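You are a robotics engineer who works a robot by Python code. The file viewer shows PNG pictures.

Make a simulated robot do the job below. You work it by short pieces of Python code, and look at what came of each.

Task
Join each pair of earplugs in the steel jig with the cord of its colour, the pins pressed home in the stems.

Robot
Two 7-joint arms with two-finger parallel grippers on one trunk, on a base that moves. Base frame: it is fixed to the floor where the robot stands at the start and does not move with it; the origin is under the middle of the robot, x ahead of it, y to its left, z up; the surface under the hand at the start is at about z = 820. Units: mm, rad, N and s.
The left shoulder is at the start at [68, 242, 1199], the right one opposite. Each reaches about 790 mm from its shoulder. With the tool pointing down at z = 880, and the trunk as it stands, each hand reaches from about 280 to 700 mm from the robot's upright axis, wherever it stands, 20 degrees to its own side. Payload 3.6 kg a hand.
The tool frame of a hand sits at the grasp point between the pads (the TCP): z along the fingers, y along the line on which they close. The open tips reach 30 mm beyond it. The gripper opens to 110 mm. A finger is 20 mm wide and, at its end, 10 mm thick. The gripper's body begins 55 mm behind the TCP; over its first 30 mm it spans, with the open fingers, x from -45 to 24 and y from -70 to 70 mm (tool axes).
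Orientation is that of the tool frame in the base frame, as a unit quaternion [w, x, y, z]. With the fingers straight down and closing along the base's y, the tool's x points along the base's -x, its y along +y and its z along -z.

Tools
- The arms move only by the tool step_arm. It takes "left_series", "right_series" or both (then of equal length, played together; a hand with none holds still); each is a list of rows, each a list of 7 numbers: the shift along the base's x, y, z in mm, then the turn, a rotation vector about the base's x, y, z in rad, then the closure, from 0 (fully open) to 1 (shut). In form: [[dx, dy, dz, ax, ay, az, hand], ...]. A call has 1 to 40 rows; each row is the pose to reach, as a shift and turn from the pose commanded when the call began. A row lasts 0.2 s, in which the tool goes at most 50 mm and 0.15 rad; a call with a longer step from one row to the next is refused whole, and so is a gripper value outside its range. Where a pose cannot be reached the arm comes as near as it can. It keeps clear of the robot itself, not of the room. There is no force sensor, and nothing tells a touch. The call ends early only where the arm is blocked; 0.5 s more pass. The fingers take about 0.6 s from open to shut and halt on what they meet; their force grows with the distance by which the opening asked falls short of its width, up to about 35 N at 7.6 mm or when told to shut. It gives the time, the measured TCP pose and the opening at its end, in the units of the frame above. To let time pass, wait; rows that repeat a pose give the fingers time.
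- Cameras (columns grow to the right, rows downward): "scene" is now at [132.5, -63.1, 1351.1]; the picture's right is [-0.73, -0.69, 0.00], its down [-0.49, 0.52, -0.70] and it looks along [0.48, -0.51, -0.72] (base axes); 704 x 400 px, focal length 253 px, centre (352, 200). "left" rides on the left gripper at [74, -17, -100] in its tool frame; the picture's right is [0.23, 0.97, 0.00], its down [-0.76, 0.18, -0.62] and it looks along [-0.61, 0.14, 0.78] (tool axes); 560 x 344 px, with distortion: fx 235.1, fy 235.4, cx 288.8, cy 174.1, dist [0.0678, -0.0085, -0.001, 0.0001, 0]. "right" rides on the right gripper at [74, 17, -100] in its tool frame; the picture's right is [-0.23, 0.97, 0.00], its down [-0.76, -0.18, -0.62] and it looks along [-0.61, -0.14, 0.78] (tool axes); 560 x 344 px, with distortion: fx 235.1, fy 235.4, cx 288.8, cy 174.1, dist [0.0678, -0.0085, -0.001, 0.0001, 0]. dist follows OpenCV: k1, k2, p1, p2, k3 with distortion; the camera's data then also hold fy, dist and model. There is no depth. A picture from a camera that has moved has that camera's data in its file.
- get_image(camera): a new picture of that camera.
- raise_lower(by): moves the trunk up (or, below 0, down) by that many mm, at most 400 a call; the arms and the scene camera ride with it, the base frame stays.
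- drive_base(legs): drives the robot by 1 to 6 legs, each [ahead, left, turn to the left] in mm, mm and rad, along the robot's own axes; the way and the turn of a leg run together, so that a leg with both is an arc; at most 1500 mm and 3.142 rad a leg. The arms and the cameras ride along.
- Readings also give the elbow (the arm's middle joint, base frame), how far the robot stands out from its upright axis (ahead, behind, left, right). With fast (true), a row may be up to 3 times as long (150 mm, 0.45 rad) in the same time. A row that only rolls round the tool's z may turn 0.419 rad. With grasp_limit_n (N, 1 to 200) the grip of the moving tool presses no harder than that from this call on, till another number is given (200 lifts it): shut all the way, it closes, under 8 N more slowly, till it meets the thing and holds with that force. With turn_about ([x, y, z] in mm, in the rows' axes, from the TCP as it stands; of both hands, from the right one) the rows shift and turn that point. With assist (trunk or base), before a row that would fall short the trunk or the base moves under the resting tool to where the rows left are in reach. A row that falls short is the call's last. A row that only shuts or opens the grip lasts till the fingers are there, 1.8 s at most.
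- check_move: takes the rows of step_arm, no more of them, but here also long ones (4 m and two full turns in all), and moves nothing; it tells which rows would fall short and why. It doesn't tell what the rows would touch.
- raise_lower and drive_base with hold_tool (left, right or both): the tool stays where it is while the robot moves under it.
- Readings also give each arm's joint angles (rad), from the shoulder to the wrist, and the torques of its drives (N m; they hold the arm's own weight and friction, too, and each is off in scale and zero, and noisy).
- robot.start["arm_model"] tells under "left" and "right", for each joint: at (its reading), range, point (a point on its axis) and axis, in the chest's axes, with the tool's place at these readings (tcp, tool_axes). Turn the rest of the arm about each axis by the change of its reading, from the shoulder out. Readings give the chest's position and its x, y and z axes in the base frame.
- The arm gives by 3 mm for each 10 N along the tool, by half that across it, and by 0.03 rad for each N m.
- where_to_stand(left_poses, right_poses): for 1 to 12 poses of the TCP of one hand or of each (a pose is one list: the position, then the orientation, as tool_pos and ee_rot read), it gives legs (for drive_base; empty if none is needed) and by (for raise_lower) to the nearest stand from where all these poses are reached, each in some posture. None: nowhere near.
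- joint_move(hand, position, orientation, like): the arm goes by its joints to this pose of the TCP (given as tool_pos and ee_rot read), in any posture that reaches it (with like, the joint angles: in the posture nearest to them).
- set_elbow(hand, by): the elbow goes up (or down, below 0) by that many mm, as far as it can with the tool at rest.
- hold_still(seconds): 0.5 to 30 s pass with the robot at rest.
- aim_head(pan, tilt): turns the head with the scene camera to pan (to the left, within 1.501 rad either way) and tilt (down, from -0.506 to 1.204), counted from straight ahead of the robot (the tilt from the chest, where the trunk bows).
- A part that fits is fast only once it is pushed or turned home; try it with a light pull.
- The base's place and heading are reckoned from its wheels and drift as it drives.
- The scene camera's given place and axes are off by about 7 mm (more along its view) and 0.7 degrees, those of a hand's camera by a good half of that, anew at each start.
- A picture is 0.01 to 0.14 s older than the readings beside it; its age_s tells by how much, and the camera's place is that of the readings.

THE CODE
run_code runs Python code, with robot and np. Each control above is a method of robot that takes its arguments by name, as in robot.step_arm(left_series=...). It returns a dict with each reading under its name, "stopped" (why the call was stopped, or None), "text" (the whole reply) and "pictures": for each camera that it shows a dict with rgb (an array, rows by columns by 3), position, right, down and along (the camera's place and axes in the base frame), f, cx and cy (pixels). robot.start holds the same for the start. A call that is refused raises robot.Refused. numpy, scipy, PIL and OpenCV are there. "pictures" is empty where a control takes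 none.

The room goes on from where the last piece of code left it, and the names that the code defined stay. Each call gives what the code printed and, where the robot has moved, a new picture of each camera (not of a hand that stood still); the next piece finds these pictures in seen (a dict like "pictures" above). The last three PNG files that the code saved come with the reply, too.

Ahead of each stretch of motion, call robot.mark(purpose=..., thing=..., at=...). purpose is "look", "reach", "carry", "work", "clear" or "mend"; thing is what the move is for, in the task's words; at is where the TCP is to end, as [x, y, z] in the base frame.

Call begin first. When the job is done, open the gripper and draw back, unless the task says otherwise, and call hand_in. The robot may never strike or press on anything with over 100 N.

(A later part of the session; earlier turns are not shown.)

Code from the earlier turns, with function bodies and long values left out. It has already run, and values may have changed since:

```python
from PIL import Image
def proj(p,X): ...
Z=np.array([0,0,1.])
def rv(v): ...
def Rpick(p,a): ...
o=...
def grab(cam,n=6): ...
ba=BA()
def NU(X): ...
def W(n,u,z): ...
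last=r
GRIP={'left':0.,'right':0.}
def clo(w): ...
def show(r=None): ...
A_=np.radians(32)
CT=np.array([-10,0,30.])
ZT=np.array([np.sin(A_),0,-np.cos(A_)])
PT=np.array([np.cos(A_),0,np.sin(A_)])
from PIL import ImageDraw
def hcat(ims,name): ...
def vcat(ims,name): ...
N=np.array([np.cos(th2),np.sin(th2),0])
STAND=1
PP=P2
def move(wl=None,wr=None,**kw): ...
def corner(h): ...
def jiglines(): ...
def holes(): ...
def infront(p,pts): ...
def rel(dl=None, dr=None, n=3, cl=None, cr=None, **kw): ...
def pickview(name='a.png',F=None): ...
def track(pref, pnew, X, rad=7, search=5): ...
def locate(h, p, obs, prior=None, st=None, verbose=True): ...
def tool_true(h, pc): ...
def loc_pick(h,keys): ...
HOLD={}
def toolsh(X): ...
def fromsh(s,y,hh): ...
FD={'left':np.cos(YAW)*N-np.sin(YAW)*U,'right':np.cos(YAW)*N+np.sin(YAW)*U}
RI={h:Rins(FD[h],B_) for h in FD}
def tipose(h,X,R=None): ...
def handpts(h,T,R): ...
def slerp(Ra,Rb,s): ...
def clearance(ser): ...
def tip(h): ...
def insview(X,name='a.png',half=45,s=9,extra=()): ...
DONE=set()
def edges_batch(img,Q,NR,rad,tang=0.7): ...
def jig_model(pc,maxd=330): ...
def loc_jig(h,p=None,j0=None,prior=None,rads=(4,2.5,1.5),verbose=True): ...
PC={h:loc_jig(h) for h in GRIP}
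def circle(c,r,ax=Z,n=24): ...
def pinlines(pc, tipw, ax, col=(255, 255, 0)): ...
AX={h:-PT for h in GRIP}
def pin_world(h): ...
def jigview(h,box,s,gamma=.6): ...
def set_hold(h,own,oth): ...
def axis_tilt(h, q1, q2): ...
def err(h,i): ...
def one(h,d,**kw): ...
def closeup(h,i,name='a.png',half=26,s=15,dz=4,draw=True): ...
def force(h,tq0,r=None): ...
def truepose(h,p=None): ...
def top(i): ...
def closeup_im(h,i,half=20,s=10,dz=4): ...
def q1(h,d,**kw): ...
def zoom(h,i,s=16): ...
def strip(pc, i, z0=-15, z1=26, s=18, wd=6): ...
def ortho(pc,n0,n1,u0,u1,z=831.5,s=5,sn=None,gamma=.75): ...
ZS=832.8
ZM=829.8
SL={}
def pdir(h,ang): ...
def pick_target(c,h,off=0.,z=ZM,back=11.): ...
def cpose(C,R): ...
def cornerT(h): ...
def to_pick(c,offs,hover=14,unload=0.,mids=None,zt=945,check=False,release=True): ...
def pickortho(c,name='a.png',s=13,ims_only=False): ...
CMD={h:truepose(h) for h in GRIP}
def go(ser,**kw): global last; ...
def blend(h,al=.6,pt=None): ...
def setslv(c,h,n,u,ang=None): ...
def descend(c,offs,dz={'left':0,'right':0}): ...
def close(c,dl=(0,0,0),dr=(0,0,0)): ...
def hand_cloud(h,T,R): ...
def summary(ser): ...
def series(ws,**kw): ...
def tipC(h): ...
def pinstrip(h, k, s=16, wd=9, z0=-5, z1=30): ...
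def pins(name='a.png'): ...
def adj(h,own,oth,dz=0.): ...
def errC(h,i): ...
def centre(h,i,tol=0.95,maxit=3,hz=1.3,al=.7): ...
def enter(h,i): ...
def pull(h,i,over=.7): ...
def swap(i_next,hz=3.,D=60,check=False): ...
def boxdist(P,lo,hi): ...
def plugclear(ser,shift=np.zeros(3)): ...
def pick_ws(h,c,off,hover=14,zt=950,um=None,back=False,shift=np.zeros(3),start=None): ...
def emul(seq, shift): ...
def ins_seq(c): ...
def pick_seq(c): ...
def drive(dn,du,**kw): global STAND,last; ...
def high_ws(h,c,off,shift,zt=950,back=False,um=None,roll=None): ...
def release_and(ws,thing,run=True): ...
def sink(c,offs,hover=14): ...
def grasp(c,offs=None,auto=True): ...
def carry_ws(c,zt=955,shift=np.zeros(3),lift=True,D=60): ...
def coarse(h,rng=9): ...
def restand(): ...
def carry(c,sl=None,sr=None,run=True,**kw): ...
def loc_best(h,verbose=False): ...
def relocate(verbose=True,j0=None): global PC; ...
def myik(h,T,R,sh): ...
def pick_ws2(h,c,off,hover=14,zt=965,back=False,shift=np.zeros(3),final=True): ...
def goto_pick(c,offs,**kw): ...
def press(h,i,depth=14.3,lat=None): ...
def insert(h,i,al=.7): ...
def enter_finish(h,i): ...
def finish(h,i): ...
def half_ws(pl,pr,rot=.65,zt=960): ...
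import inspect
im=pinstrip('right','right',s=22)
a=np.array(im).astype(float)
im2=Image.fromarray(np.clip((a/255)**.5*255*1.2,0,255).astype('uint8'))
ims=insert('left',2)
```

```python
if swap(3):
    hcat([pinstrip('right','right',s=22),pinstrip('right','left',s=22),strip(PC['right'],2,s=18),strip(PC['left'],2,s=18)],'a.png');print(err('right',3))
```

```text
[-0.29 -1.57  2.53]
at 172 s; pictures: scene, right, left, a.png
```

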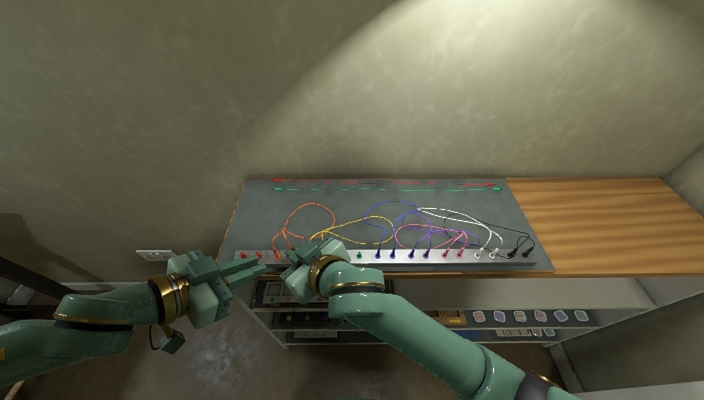

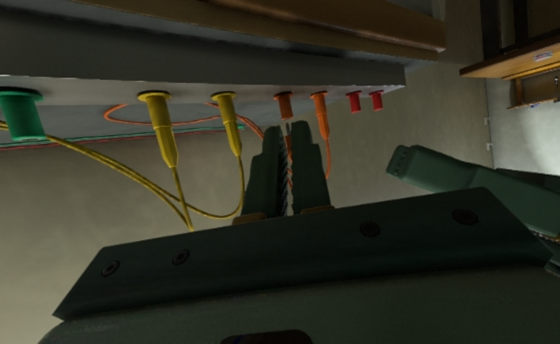

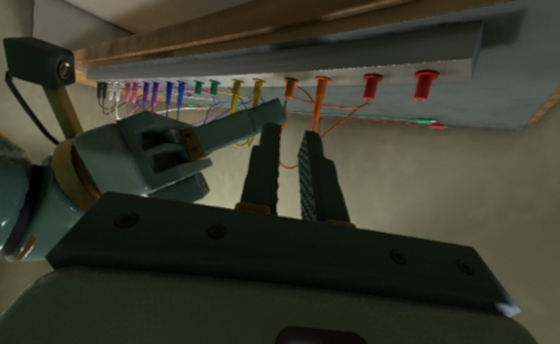

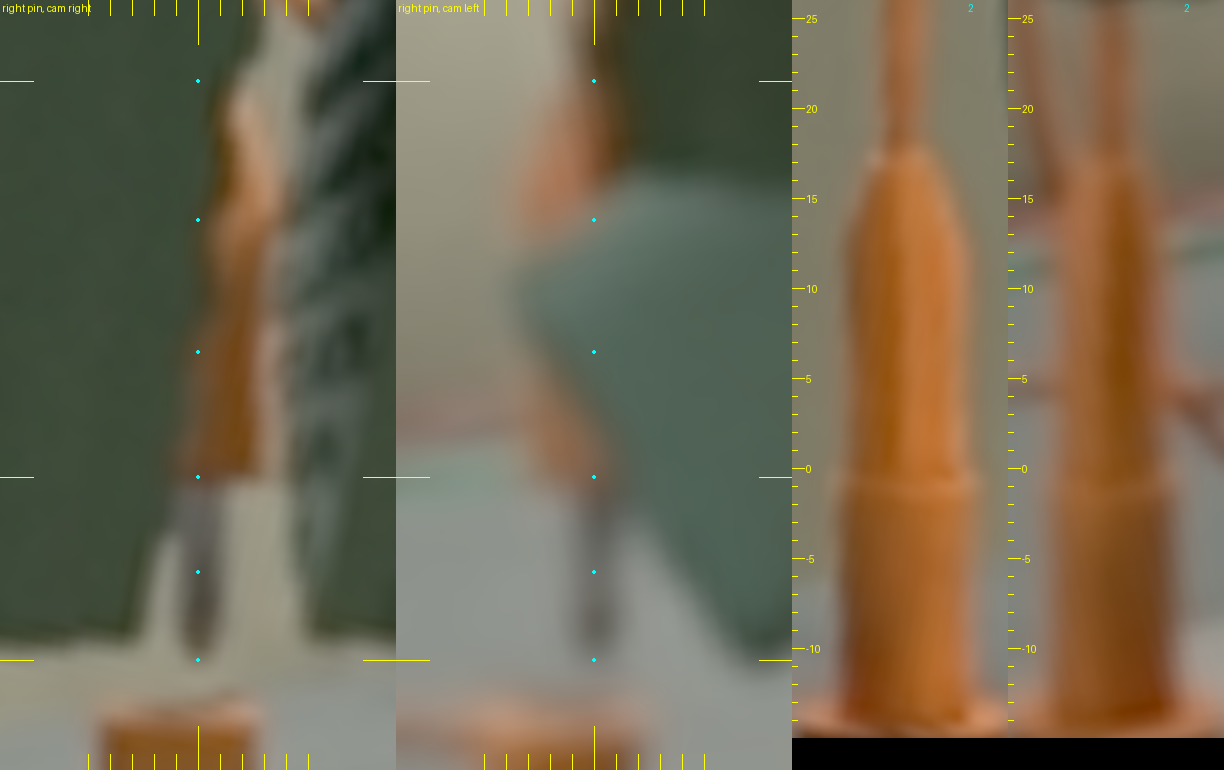

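```python
adj('right',0,.1,-.2)
ims=insert('right',3,al=.6);hcat(ims,'a.png')
```

```text
right s,y,h [18.6   0.17  2.76]
right centre [-0.37 -1.63  2.33] [-0.25 -1.01  2.52] -> [ 0.34 -0.69  1.38]
right enter [ 0.34 -0.69  1.38] [ 0.21 -0.41  1.35] -> [ 0.48 -0.02 -1.65] F [-2.82 -2.02 -1.69]
right press [-0.46  0.91 -9.04] F [ -4.12  -1.56 -10.71] w 5.3
right pull 5.9 [-0.85  0.41 -9.26] F [-2.53 -1.85 -1.23]
at 175 s; pictures: scene, right, a.png
```

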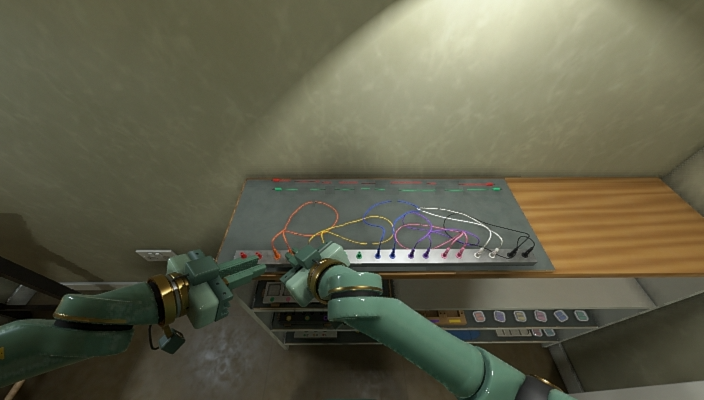

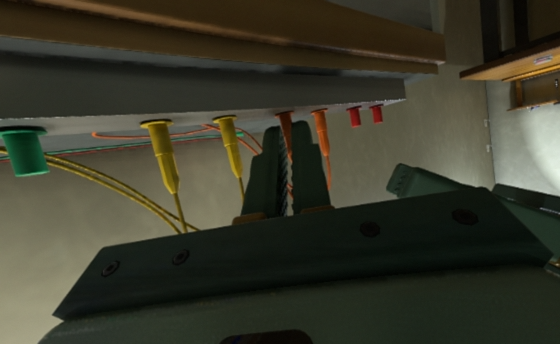

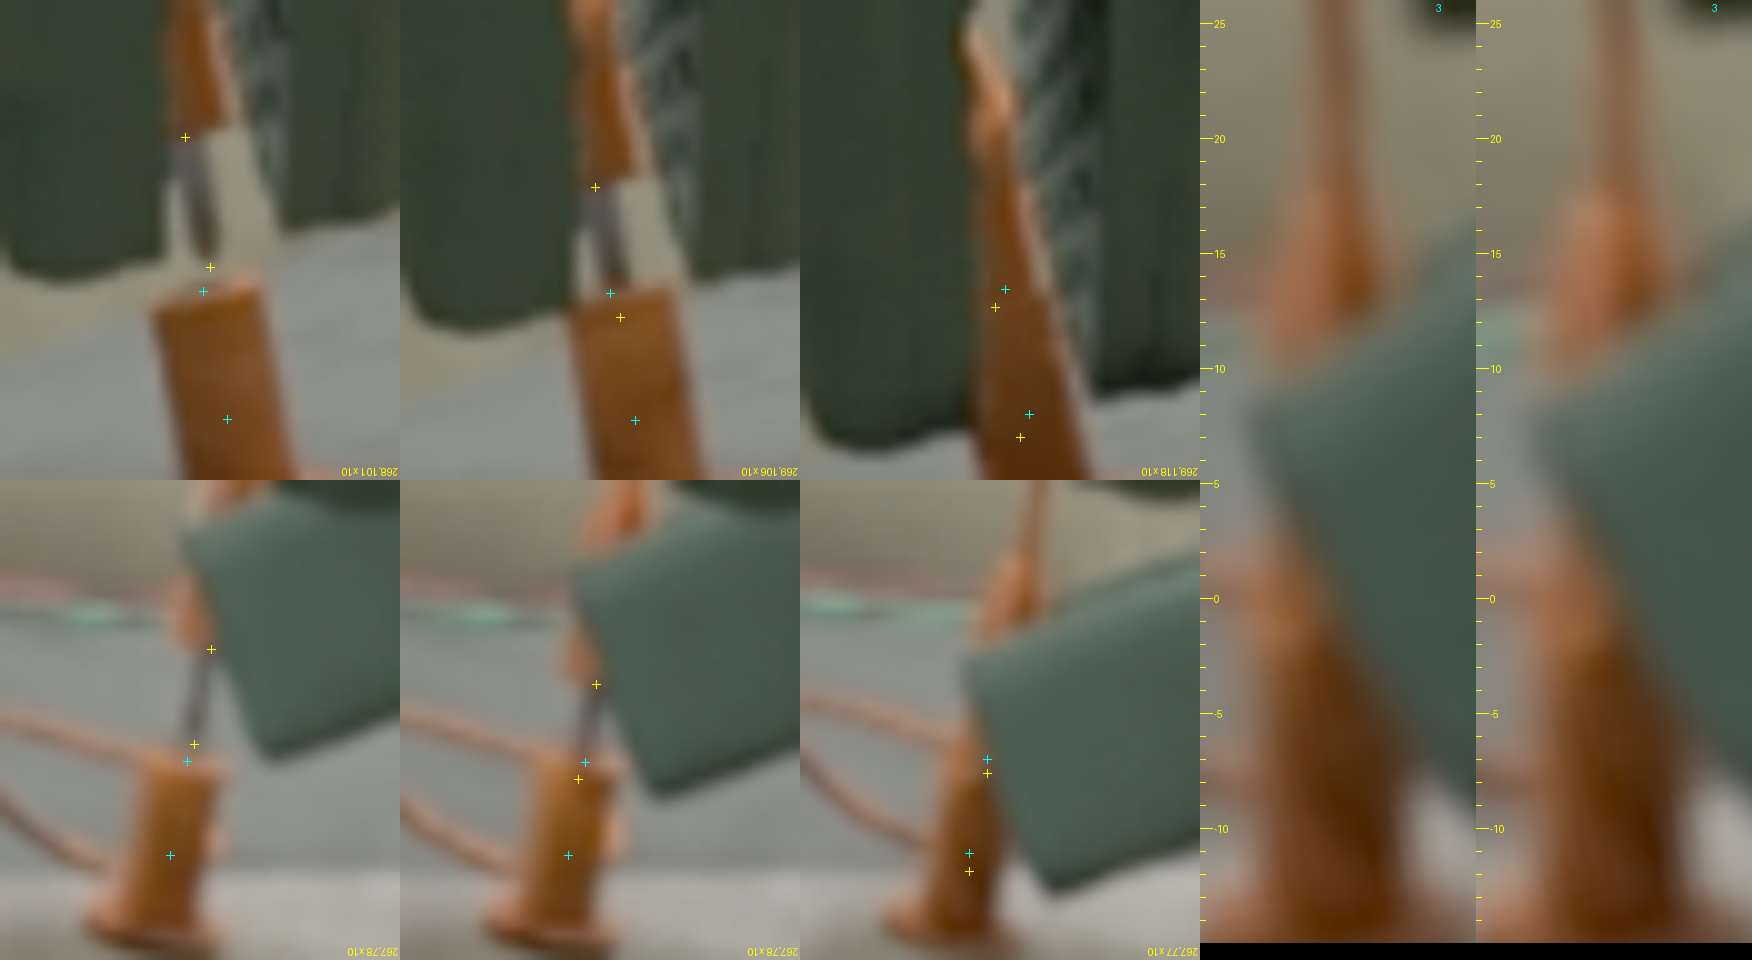

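```python
DONE.add(3)
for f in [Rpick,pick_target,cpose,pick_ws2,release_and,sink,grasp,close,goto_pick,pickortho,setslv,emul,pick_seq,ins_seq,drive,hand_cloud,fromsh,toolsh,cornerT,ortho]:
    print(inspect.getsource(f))
print(SL['green'],SL['red'],CT,RI,FD,AX)
o=ortho(ba.corr('scene',STAND,grab('scene')),460,760,-730,30,z=ZS,s=2.2);o.save('a.png')
```

```text
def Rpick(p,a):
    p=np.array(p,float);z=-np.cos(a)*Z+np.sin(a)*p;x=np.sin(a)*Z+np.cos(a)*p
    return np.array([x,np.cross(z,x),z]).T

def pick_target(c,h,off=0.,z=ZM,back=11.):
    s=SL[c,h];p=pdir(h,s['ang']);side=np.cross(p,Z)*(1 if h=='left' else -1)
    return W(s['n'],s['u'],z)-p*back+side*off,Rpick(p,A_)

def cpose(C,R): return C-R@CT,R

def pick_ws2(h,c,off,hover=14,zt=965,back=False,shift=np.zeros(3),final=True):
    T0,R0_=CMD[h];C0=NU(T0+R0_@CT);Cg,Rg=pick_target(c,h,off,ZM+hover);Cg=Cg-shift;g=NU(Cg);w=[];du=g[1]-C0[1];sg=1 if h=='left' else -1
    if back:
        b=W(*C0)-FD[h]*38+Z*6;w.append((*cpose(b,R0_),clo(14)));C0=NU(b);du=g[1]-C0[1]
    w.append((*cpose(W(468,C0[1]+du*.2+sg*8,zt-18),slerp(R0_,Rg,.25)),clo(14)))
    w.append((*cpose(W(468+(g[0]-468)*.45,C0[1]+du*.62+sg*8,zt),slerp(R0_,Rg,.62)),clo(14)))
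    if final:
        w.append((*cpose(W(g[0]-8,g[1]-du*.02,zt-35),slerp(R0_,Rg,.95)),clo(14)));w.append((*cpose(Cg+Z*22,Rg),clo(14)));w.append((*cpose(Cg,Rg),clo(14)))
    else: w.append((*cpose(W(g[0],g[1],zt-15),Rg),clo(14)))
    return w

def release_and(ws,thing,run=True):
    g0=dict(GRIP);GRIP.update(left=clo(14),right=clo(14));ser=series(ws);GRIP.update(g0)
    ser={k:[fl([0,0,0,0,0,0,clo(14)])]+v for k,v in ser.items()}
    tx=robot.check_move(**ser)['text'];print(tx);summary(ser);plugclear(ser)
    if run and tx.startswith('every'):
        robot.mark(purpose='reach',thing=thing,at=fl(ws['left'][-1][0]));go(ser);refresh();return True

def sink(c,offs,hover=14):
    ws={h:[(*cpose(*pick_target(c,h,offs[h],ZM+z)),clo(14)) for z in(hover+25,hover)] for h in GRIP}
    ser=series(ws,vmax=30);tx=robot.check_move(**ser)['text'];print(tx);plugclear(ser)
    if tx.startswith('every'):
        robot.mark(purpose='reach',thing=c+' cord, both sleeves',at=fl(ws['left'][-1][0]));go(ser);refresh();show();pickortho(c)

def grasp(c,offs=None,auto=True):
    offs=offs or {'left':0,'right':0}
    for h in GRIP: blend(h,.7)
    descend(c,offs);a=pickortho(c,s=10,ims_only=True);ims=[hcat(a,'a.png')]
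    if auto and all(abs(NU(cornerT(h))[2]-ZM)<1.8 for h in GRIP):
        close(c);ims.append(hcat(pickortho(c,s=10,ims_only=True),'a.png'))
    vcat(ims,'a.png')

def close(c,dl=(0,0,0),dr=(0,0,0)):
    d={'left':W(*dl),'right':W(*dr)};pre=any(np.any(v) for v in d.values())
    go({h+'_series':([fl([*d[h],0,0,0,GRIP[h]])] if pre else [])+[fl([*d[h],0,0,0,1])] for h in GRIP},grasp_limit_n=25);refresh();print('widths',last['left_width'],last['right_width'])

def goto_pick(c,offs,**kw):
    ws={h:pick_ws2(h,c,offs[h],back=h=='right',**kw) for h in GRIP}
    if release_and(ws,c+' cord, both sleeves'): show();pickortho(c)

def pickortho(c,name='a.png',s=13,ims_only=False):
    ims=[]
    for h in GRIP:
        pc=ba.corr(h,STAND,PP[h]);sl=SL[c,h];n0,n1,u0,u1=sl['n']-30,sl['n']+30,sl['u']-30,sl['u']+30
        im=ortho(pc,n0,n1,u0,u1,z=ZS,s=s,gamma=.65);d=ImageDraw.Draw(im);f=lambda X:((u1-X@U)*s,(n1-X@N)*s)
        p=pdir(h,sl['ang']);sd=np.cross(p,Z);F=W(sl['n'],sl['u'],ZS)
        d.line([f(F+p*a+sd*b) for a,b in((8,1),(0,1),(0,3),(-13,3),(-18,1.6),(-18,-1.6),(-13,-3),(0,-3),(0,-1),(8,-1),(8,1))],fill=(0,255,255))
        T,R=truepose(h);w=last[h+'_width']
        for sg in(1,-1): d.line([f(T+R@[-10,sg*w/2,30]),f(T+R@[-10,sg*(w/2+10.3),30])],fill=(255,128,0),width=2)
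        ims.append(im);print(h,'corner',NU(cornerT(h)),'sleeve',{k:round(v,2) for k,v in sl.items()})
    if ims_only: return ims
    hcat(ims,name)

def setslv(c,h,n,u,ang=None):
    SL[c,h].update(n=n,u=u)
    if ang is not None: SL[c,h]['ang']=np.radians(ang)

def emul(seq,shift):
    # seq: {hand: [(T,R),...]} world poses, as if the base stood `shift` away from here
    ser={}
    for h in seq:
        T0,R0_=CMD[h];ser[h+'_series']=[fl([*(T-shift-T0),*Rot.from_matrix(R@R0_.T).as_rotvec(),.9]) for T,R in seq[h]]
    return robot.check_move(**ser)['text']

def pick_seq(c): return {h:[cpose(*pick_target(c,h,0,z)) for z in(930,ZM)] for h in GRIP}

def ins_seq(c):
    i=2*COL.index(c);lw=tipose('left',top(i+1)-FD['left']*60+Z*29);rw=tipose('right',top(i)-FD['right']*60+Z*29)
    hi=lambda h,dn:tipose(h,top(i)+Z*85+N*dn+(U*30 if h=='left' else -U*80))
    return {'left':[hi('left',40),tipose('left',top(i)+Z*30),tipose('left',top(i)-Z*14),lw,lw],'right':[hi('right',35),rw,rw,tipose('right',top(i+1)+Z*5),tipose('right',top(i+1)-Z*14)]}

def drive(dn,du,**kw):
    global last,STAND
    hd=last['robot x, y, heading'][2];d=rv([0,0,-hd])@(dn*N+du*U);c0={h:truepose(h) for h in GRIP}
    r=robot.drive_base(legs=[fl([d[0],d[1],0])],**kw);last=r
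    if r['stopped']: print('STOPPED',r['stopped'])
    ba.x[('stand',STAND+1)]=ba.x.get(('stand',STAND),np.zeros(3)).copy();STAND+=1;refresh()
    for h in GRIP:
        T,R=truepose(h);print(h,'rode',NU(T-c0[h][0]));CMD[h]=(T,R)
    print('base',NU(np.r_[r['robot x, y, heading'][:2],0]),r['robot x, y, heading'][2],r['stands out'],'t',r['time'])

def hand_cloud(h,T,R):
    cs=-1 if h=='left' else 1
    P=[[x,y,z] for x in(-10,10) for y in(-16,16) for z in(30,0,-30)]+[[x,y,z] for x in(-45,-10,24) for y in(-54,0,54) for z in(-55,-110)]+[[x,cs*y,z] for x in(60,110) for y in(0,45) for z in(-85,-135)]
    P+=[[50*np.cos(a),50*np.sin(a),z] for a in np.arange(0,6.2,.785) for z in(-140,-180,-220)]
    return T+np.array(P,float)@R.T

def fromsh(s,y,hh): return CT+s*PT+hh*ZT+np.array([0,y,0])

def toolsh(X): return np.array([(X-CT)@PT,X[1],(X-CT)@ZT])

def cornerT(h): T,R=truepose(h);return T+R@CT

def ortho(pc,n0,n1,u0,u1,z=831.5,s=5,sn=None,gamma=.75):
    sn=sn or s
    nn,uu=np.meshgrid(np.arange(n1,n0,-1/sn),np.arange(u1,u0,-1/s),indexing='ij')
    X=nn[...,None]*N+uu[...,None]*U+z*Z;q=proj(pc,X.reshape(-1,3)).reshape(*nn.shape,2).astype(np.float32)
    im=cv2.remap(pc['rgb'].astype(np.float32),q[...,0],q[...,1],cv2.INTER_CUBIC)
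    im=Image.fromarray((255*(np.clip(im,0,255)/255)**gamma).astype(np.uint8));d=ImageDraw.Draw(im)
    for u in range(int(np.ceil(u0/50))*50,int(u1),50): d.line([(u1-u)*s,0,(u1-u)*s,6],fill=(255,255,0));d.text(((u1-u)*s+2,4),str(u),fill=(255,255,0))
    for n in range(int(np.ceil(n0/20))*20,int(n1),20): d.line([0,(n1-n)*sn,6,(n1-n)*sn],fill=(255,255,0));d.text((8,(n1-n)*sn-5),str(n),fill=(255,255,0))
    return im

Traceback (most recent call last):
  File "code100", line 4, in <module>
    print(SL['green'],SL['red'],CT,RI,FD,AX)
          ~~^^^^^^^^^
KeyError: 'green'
at 175 s; pictures: none, as the robot has not moved
```

```python
for k in SL:
    if k[0] in('green','red'): print(k,SL[k])
print(CT,'A',np.degrees(A_),PT,ZT,{h:NU(FD[h]) for h in FD},{h:np.array([NU(RI[h][:,k]) for k in range(3)]) for h in RI},AX)
sc=ba.corr('scene',STAND,grab('scene'))
o=ortho(sc,460,760,-730,30,z=ZS,s=2.2)
vcat([o,hcat([ortho(sc,670,760,-130,10,z=ZS,s=6),ortho(sc,670,760,-750,-610,z=ZS,s=6)],'b.png')],'a.png')
```

```text
('red', 'left') {'n': np.float64(730.7323734238041), 'u': np.float64(-56.22628031144684), 'ang': 0.0}
('red', 'right') {'n': np.float64(710.9673416060672), 'u': np.float64(-672.8152042511148), 'ang': 0.0}
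('green', 'left') {'n': np.float64(695.6784657889646), 'u': np.float64(-68.41687873679545), 'ang': 0.0}
('green', 'right') {'n': np.float64(692.5494429298167), 'u': np.float64(-684.8699278094311), 'ang': 0.0}
[-10.   0.  30.] A 32.0 [0.85 0.   0.53] [ 0.53  0.   -0.85] {'left': array([ 0.71, -0.71,  0.  ]), 'right': array([0.71, 0.71, 0.  ])} {'left': array([[-0.37,  0.37, -0.85],
       [ 0.71,  0.71,  0.  ],
       [ 0.6 , -0.6 , -0.53]]), 'right': array([[-0.37, -0.37, -0.85],
       [-0.71,  0.71,  0.  ],
       [ 0.6 ,  0.6 , -0.53]])} {'left': array([-0.85, -0.  , -0.53]), 'right': array([-0.85, -0.  , -0.53])}
at 175 s; pictures: b.png, a.png
```

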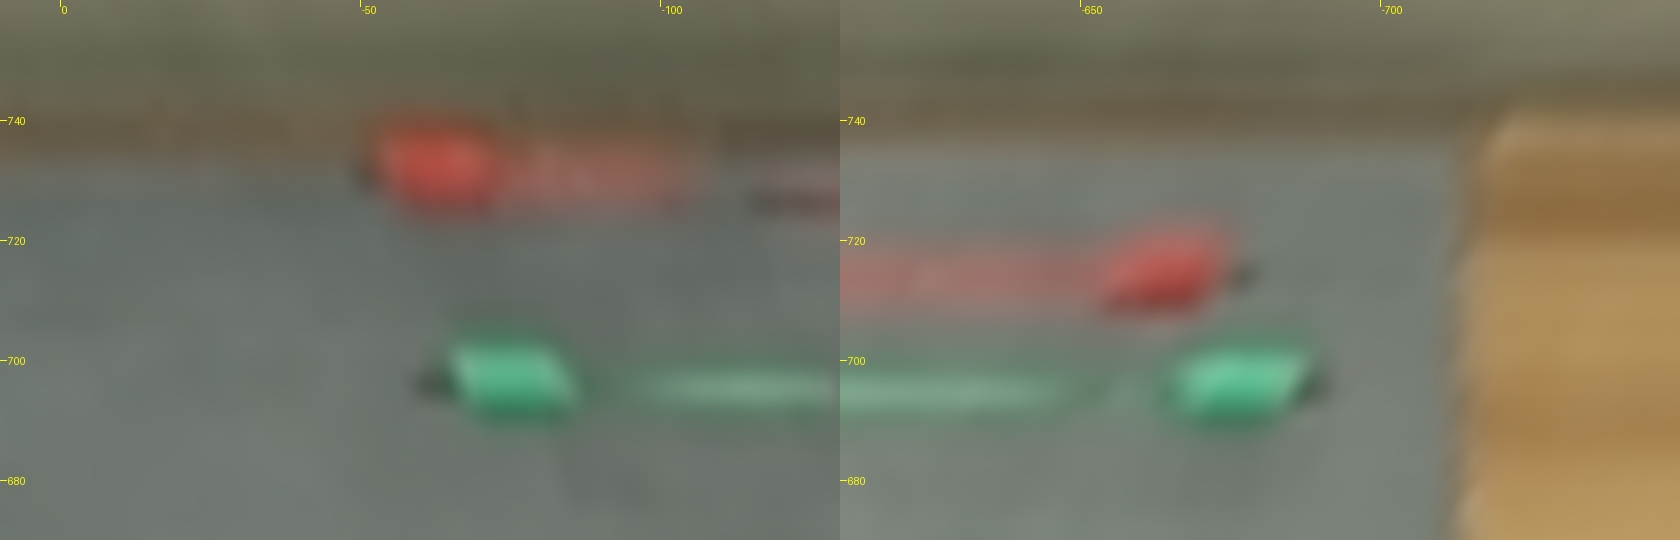

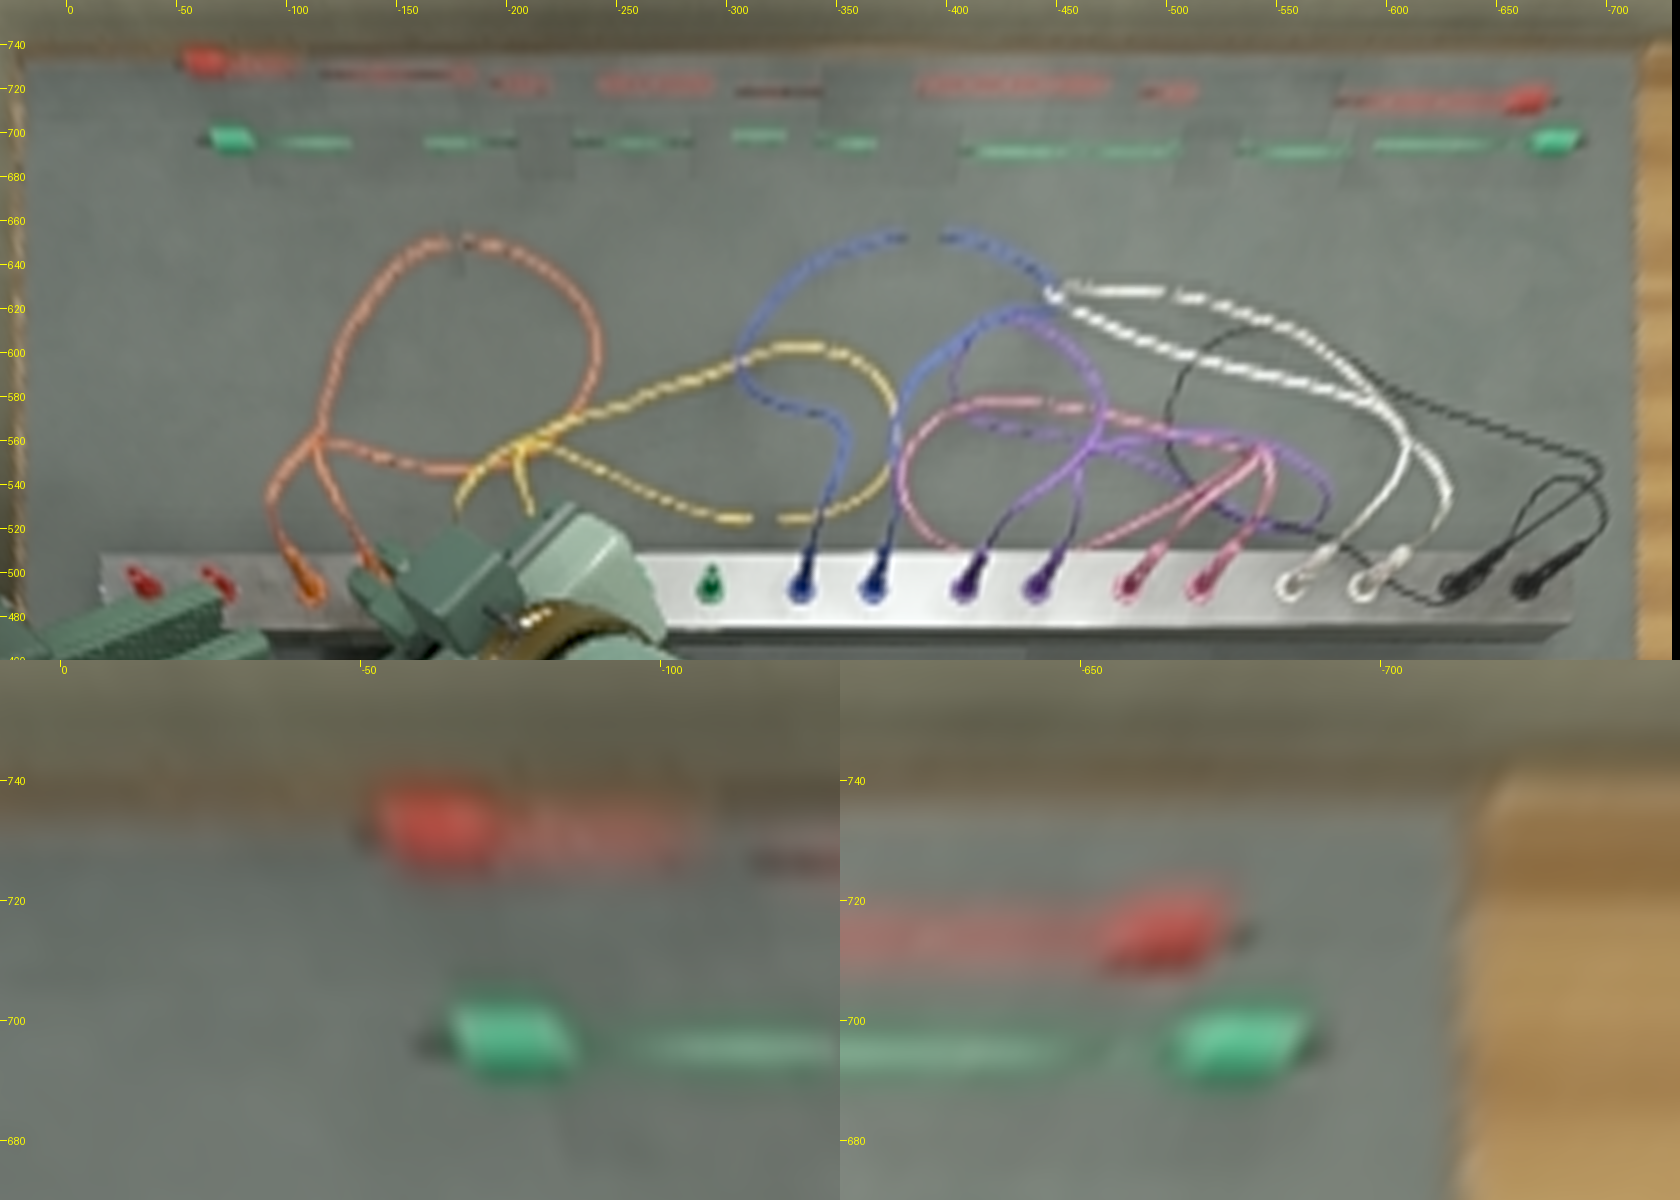

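```python
setslv('green','right',694,-685)
def pseq(c,offs): return {h:[cpose(*pick_target(c,h,offs[h]+d,z)) for d,z in((-18,950),(0,870),(0,ZM-2))] for h in GRIP}
OFF={'left':-13,'right':-11}
for dn in(0,15,25,35):
    for du in(-50,-100):
        print(dn,du,'PICK',emul(pseq('green',OFF),W(dn,du,0))[:150].replace('\n',' '),'| INS',emul(ins_seq('green'),W(dn,du,0))[:150].replace('\n',' '))
```

```text
0 -50 PICK every row is in reach | INS every row is in reach
0 -100 PICK every row is in reach | INS every row is in reach
15 -50 PICK every row is in reach | INS left hand would fall short: row 4, 5 (row 4: joint 4 at its end (1 is at the shoulder); short by 4.0 mm and 0.0 rad; the last pose is in reach with th
15 -100 PICK every row is in reach | INS left hand would fall short: row 4, 5 (row 4: joint 4 at its end (1 is at the shoulder); short by 5.0 mm and 0.0 rad; the last pose is in reach with th
25 -50 PICK every row is in reach | INS left hand would fall short: row 4, 5 (row 4: joint 4 at its end (1 is at the shoulder); short by 10.0 mm and 0.0 rad; the last pose is in reach with t
25 -100 PICK every row is in reach | INS left hand would fall short: row 4, 5 (row 4: joint 4 at its end (1 is at the shoulder); short by 11.0 mm and 0.0 rad; the last pose is in reach with t
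35 -50 PICK every row is in reach | INS left hand would fall short: row 4, 5 (row 4: joint 4 at its end (1 is at the shoulder); short by 16.0 mm and 0.0 rad; the last pose is in reach with t
35 -100 PICK every row is in reach | INS left hand would fall short: row 4, 5 (row 4: joint 4 at its end (1 is at the shoulder); short by 18.0 mm and 0.0 rad; the last pose is in reach with t
at 175 s; pictures: scene
```

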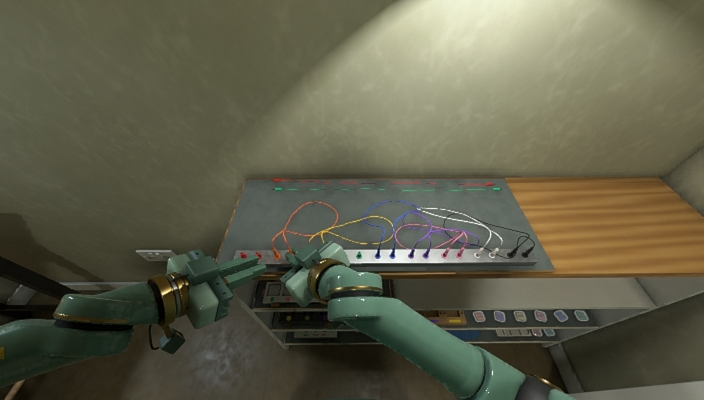

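```python
for dn,du in((0,0),(-10,0),(-20,0),(0,-25),(-10,-50),(-20,-50),(-30,-50),(-20,-100),(-30,-100)):
    print(dn,du,'PICK',emul(pseq('green',OFF),W(dn,du,0))[:260].replace('\n',' '))
print('INS',emul(ins_seq('green'),W(0,0,0)))
for du in(0,30,50,80): print(du,'INS red',emul(ins_seq('red'),W(0,du,0))[:300])
```

```text
0 0 PICK every row is in reach
-10 0 PICK every row is in reach
-20 0 PICK left hand would fall short: row 3 (row 3: the arm is stretched; short by 31.0 mm and 0.0 rad; the last pose is in reach with the trunk moved by -100.0 mm; with assist the robot looks for a place from which the rows are in reach)
0 -25 PICK every row is in reach
-10 -50 PICK every row is in reach
-20 -50 PICK every row is in reach
-30 -50 PICK left hand would fall short: row 3 (row 3: the arm is stretched; short by 23.0 mm and 0.0 rad; the last pose is in reach with the trunk moved by -100.0 mm; with assist the robot looks for a place from which the rows are in reach) right hand would fall short: ro
-20 -100 PICK every row is in reach
-30 -100 PICK right hand would fall short: row 3 (row 3: the arm is stretched; short by 23.0 mm and 0.0 rad; the last pose is in reach with the trunk moved by -100.0 mm; with assist the robot looks for a place from which the rows are in reach)
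INS every row is in reach
0 INS red every row is in reach
30 INS red every row is in reach
50 INS red every row is in reach
80 INS red every row is in reach
at 175 s; pictures: scene
```

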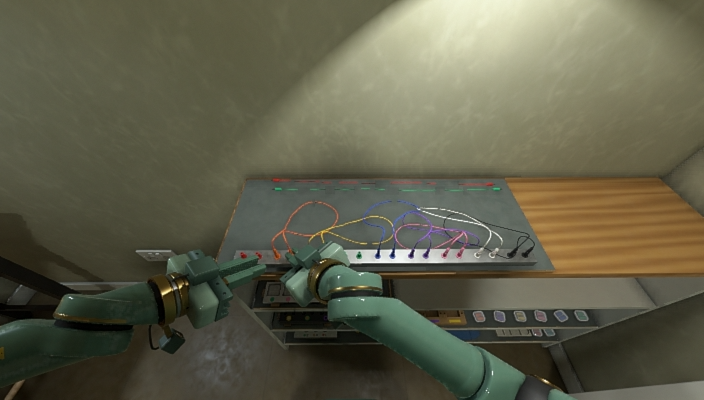

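```python
def pick_ws3(h,c,off,w,hover=25,zt=965,back=False):
    T0,R0_=CMD[h];C0=NU(T0+R0_@CT);Cg,Rg=pick_target(c,h,off,ZM+hover);g=NU(Cg);ws=[];du=g[1]-C0[1];sg=1 if h=='left' else -1
    if back:
        b=W(*C0)-FD[h]*38+Z*6;ws.append((*cpose(b,R0_),clo(14)));C0=NU(b);du=g[1]-C0[1]
    ws.append((*cpose(W(468,C0[1]+du*.2+sg*8,zt-18),slerp(R0_,Rg,.25)),clo(14)))
    ws.append((*cpose(W(468+(g[0]-468)*.42,C0[1]+du*.62+sg*8,zt),slerp(R0_,Rg,.65)),clo(14)))
    ws.append((*cpose(W(g[0]-25,g[1]-du*.02,zt-45),slerp(R0_,Rg,1)),clo(w)));ws.append((*cpose(Cg+Z*22-N*4,Rg),clo(w)));ws.append((*cpose(Cg,Rg),clo(w)))
    return ws
WO={'left':40,'right':32}
ws={h:pick_ws3(h,'green',OFF[h]-5,WO[h],back=h=='right') for h in GRIP}
release_and(ws,'green cord, both sleeves',run=False)
print(last['chest position'] if 'chest position' in last else [k for k in last])
```

```text
left hand would fall short: row 4 (row 4: joint 4 at its end (1 is at the shoulder); short by 7.0 mm and 0.052 rad; another posture of the arm reaches the last pose; with assist the robot looks for a place from which the rows are in reach)
rows 22 hand gap 46
left max n 732.0 tips [(440, -104, 902), (444, -100, 913), (455, -92, 933), (471, -84, 945), (496, -79, 955), (525, -75, 963), (556, -72, 965), (590, -72, 959), (626, -73, 943), (658, -71, 918), (677, -71, 868)] body min z over jig 999.0
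right max n 732.0 tips [(482, -150, 865), (456, -174, 870), (454, -227, 904), (464, -290, 942), (485, -355, 953), (516, -424, 961), (548, -491, 965), (583, -561, 961), (621, -630, 946), (656, -674, 922), (677, -683, 869)] body min z over jig 890.0
near plugs {'left': {}, 'right': {3: (-0.9, 0), 4: (3.2, 0)}}
[37.7, -295.0, 1199.0]
at 175 s; pictures: scene
```

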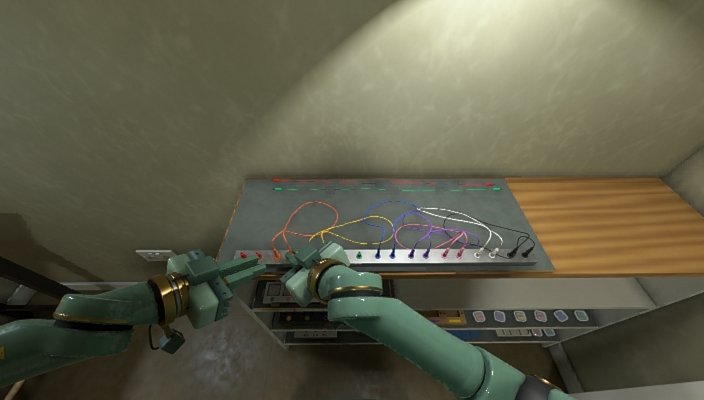

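```python
def pick_ws3(h,c,off,w,hover=25,zt=965,back=False,first=None):
    T0,R0_=CMD[h];C0=NU(T0+R0_@CT);Cg,Rg=pick_target(c,h,off,ZM+hover);g=NU(Cg);ws=[];du=g[1]-C0[1];sg=1 if h=='left' else -1
    if back:
        b=W(*C0)-FD[h]*38+Z*6;ws.append((*cpose(b,R0_),clo(14)));C0=NU(b);du=g[1]-C0[1]
    f=first or ((468,C0[1]+du*.2+sg*8,zt-18),.25)
    ws.append((*cpose(W(*f[0]),slerp(R0_,Rg,f[1])),clo(14)))
    ws.append((*cpose(W(468+(g[0]-468)*.45,(C0[1]+du*.62+sg*8) if not first else g[1]+20,zt-(15 if first else 0)),slerp(R0_,Rg,.65)),clo(14)))
    ws.append((*cpose(W(g[0]-25,g[1]-du*.02,zt-45),slerp(R0_,Rg,1)),clo(w)));ws.append((*cpose(Cg+Z*22-N*4,Rg),clo(w)));ws.append((*cpose(Cg,Rg),clo(w)))
    return ws
ws={'left':pick_ws3('left','green',OFF['left']-5,WO['left'],first=((478,-62,925),.15)),'right':pick_ws3('right','green',OFF['right']-5,WO['right'],back=True)}
if release_and(ws,'green cord, both sleeves'): show();pickortho('green')
```

```text
every row is in reach
rows 22 hand gap 46
left max n 732.0 tips [(440, -104, 902), (454, -81, 909), (480, -54, 920), (501, -48, 930), (520, -47, 940), (539, -49, 948), (562, -50, 950), (593, -58, 947), (627, -69, 937), (658, -72, 919), (677, -71, 868)] body min z over jig 958.0
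right max n 732.0 tips [(482, -150, 865), (456, -174, 870), (454, -227, 904), (464, -290, 942), (486, -354, 953), (519, -421, 961), (553, -488, 965), (587, -558, 961), (623, -629, 946), (656, -674, 922), (677, -683, 869)] body min z over jig 890.0
near plugs {'left': {}, 'right': {3: (-0.9, 0), 4: (3.2, 0)}}
left [676.73 -86.63 885.8 ] w 39.4 q [1.368, 0.089, -1.388, 0.75, 1.562, -2.204, -0.145] elb [ 432.6   -36.41 1099.4 ]
right [ 681.26 -666.66  886.2 ] w 31.1 q [1.257, 0.447, -1.089, 0.845, 1.26, -2.063, -0.574] elb [ 401.12 -631.41 1082.  ]
t 180.2 base [-12.0, -281.6, -0.278] chest [37.8, -295.0, 1200.3]
left corner [676.91 -80.39 854.04] sleeve {'n': np.float64(695.68), 'u': np.float64(-68.42), 'ang': 0.0}
right corner [ 679.81 -673.71  855.18] sleeve {'n': 694, 'u': -685, 'ang': 0.0}
at 180 s; pictures: scene, right, left, a.png
```

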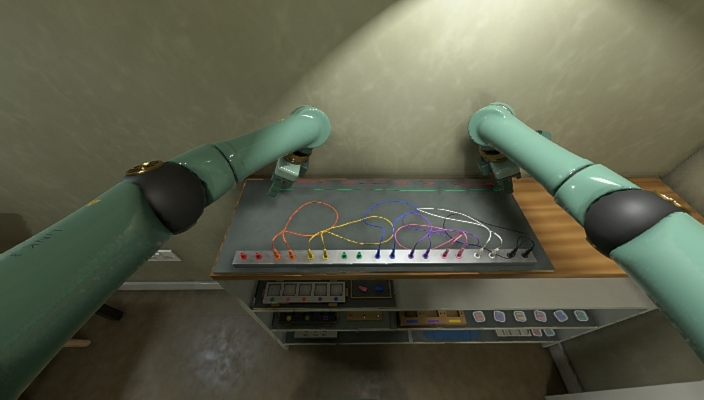

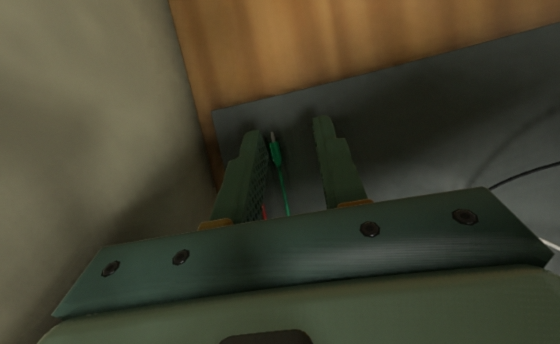

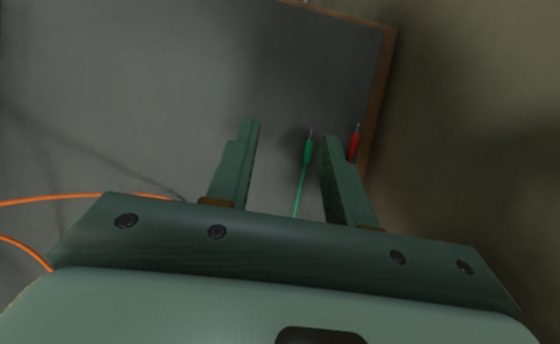

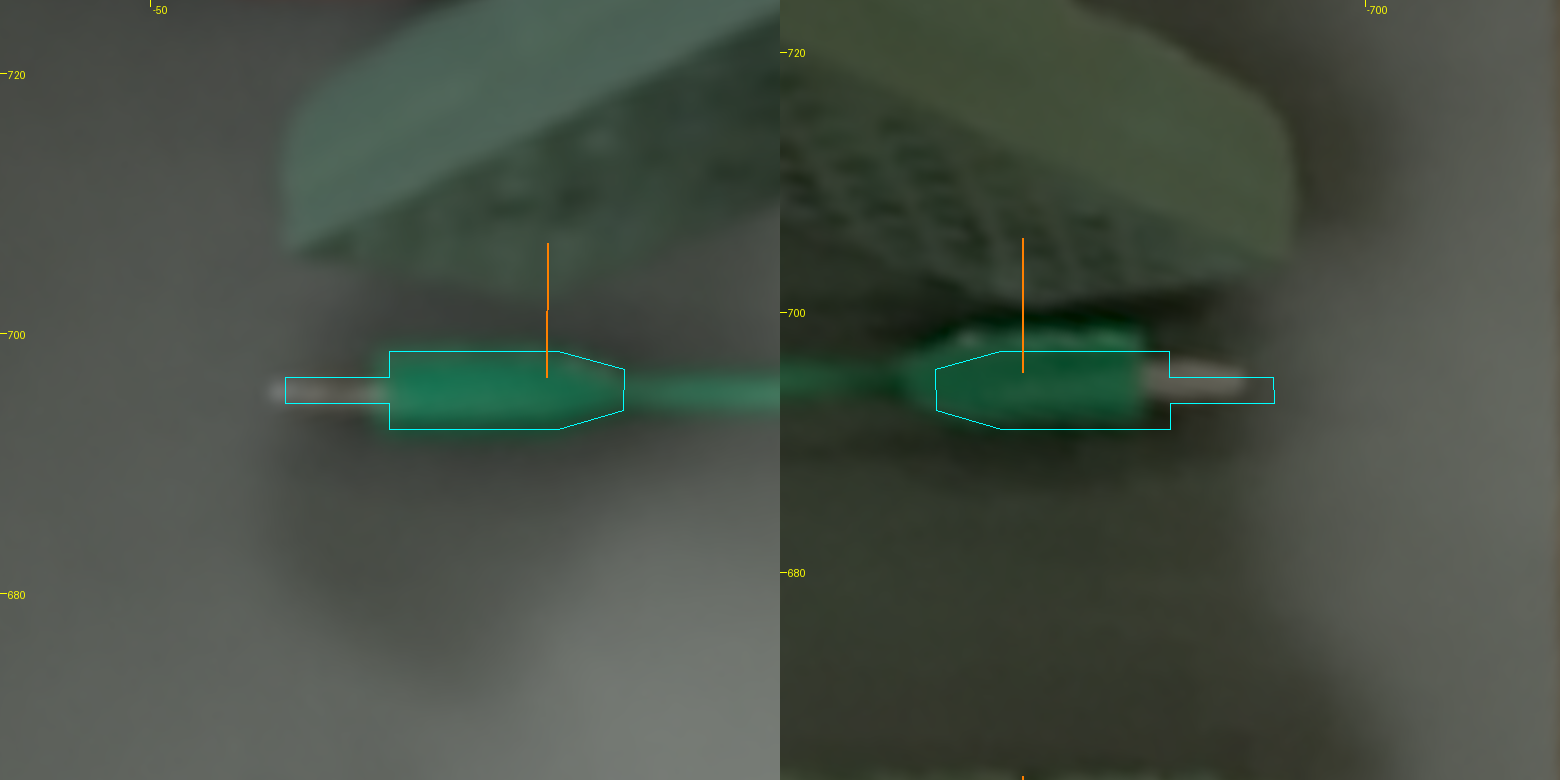

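```python
setslv('green','left',695.6,-67.5);setslv('green','right',695.0,-682.9)
am=robot.start['arm_model'];print(am['left'].keys() if hasattr(am['left'],'keys') else am['left']);print([k for k in last])
sc=ba.corr('scene',STAND,PP['scene'] if 'scene' in PP else grab('scene'))
im=Image.fromarray(np.clip(sc['rgb'],0,255).astype('uint8'))
a=im.crop((240,85,360,205)).resize((840,840),Image.BICUBIC);b=im.crop((450,85,570,205)).resize((840,840),Image.BICUBIC)
hcat([a,b],'b.png')
hcat([ortho(ba.corr('left',STAND,PP['left']),680,780,-100,40,z=ZM-2,s=6,gamma=.55),ortho(ba.corr('right',STAND,PP['right']),680,780,-800,-660,z=ZM-2,s=6,gamma=.55)],'a.png')
```

```text
dict_keys(['at', 'range', 'point', 'axis', 'slides', 'tcp', 'tool_axes'])
['stopped', 'text', 'time', 'left_tool_pos', 'left_ee_rot', 'left_width', 'left_joint angles', 'left_joint torques', 'left_elbow', 'right_tool_pos', 'right_ee_rot', 'right_width', 'right_joint angles', 'right_joint torques', 'right_elbow', "left joints allow a turn about the tool's z of", "right joints allow a turn about the tool's z of", 'trunk travel left (down, up)', 'robot x, y, heading', 'stands out', 'chest position', 'chest axes', 'head pan, tilt', 'pictures']
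at 180 s; pictures: b.png, a.png
```

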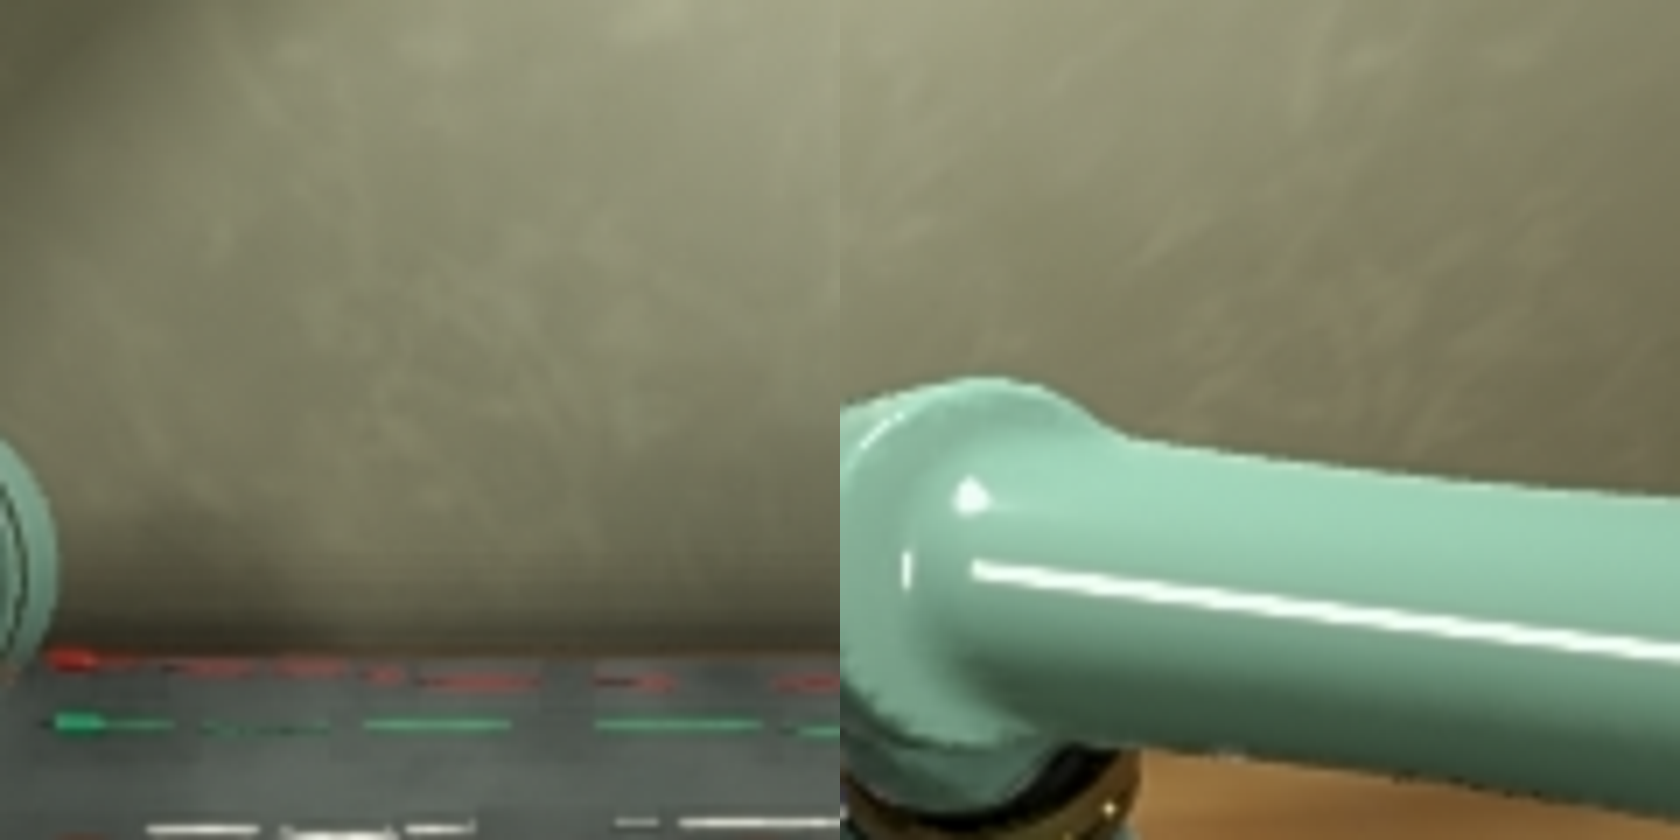

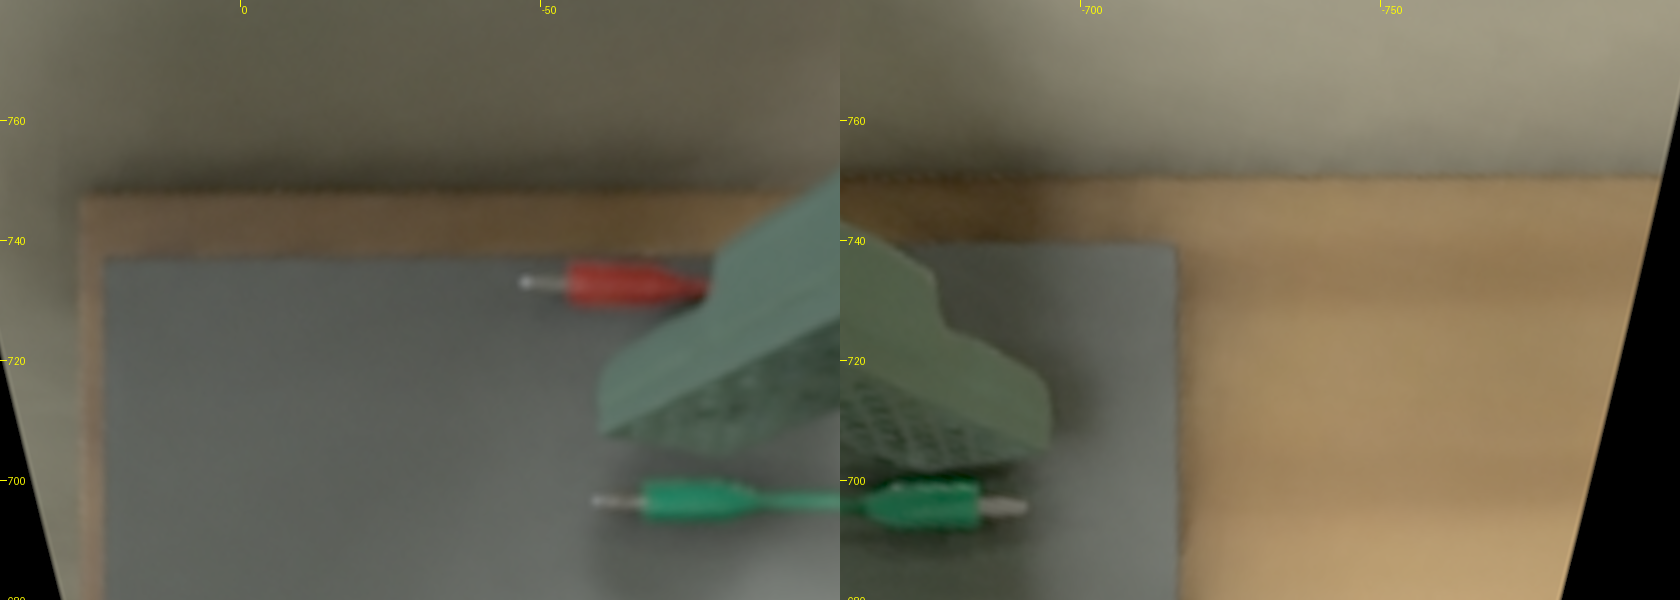

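```python
def fk(h,rd=None):
    rd=rd or last;m=am[h];q=np.array(rd[h+'_joint angles'])-np.array(m['at']);Rc=np.array(rd['chest axes']).T;pc=np.array(rd['chest position'])
    R=np.eye(3);t=np.zeros(3);P=[];A=[]
    for p,a,d in zip(m['point'],m['axis'],q):
        p=np.array(p,float);a=np.array(a,float);P.append(pc+Rc@(R@p+t));A.append(Rc@R@a);Ri=rv(a*d);t=t+R@(p-Ri@p);R=R@Ri
    return np.array(P),np.array(A),pc+Rc@(R@np.array(m['tcp'])+t)
sc=ba.corr('scene',STAND,grab('scene'));ims=[]
for h,box in(('left',(240,85,360,205)),('right',(450,85,570,205))):
    P,A,t=fk(h);print(h,'tcp',NU(t),NU(np.array(last[h+'_tool_pos'])))
    for k in range(3,7): print(k+1,NU(P[k]),NU(A[k]))
    im=Image.fromarray(np.clip(sc['rgb'],0,255).astype('uint8')).crop(box).resize((840,840),Image.BICUBIC);d=ImageDraw.Draw(im)
    f=lambda X:[tuple((q+.5-box[:2])*7) for q in proj(sc,np.atleast_2d(X))]
    for k,c in((4,'red'),(5,'yellow'),(6,'cyan')): d.line(f(np.array([P[k]-A[k]*50,P[k],P[k]+A[k]*50])),fill=c)
    e1=A[4];e2=np.cross(A[5],e1)
    for s_ in(-35,35): d.line(f(np.array([P[5]+A[5]*s_+45*(np.cos(a)*e1+np.sin(a)*e2) for a in np.linspace(0,6.283,40)])),fill='yellow')
    ims.append(im)
hcat(ims,'a.png')
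```

```text
left tcp [675.42 -86.34 885.99] [676.73 -86.63 885.8 ]
4 [ 433.24  -34.99 1098.48] [-0.31 -0.18 -0.93]
5 [ 520.97  -68.33 1075.41] [-0.78  0.61  0.15]
6 [ 673.9  -187.37 1046.86] [-0.86 -0.37  0.35]
7 [ 674.33 -158.11 1000.28] [-0.01 -0.53  0.85]
right tcp [ 680.92 -666.43  886.91] [ 681.26 -666.66  886.2 ]
4 [ 401.64 -628.93 1082.7 ] [ 0.2  -0.42  0.89]
5 [ 496.12 -625.74 1062.59] [ 0.95  0.3  -0.07]
6 [ 682.1  -566.1  1048.31] [ 0.73 -0.66 -0.18]
7 [ 681.74 -595.12 1001.59] [-0.01 -0.53 -0.85]
at 180 s; pictures: a.png
```

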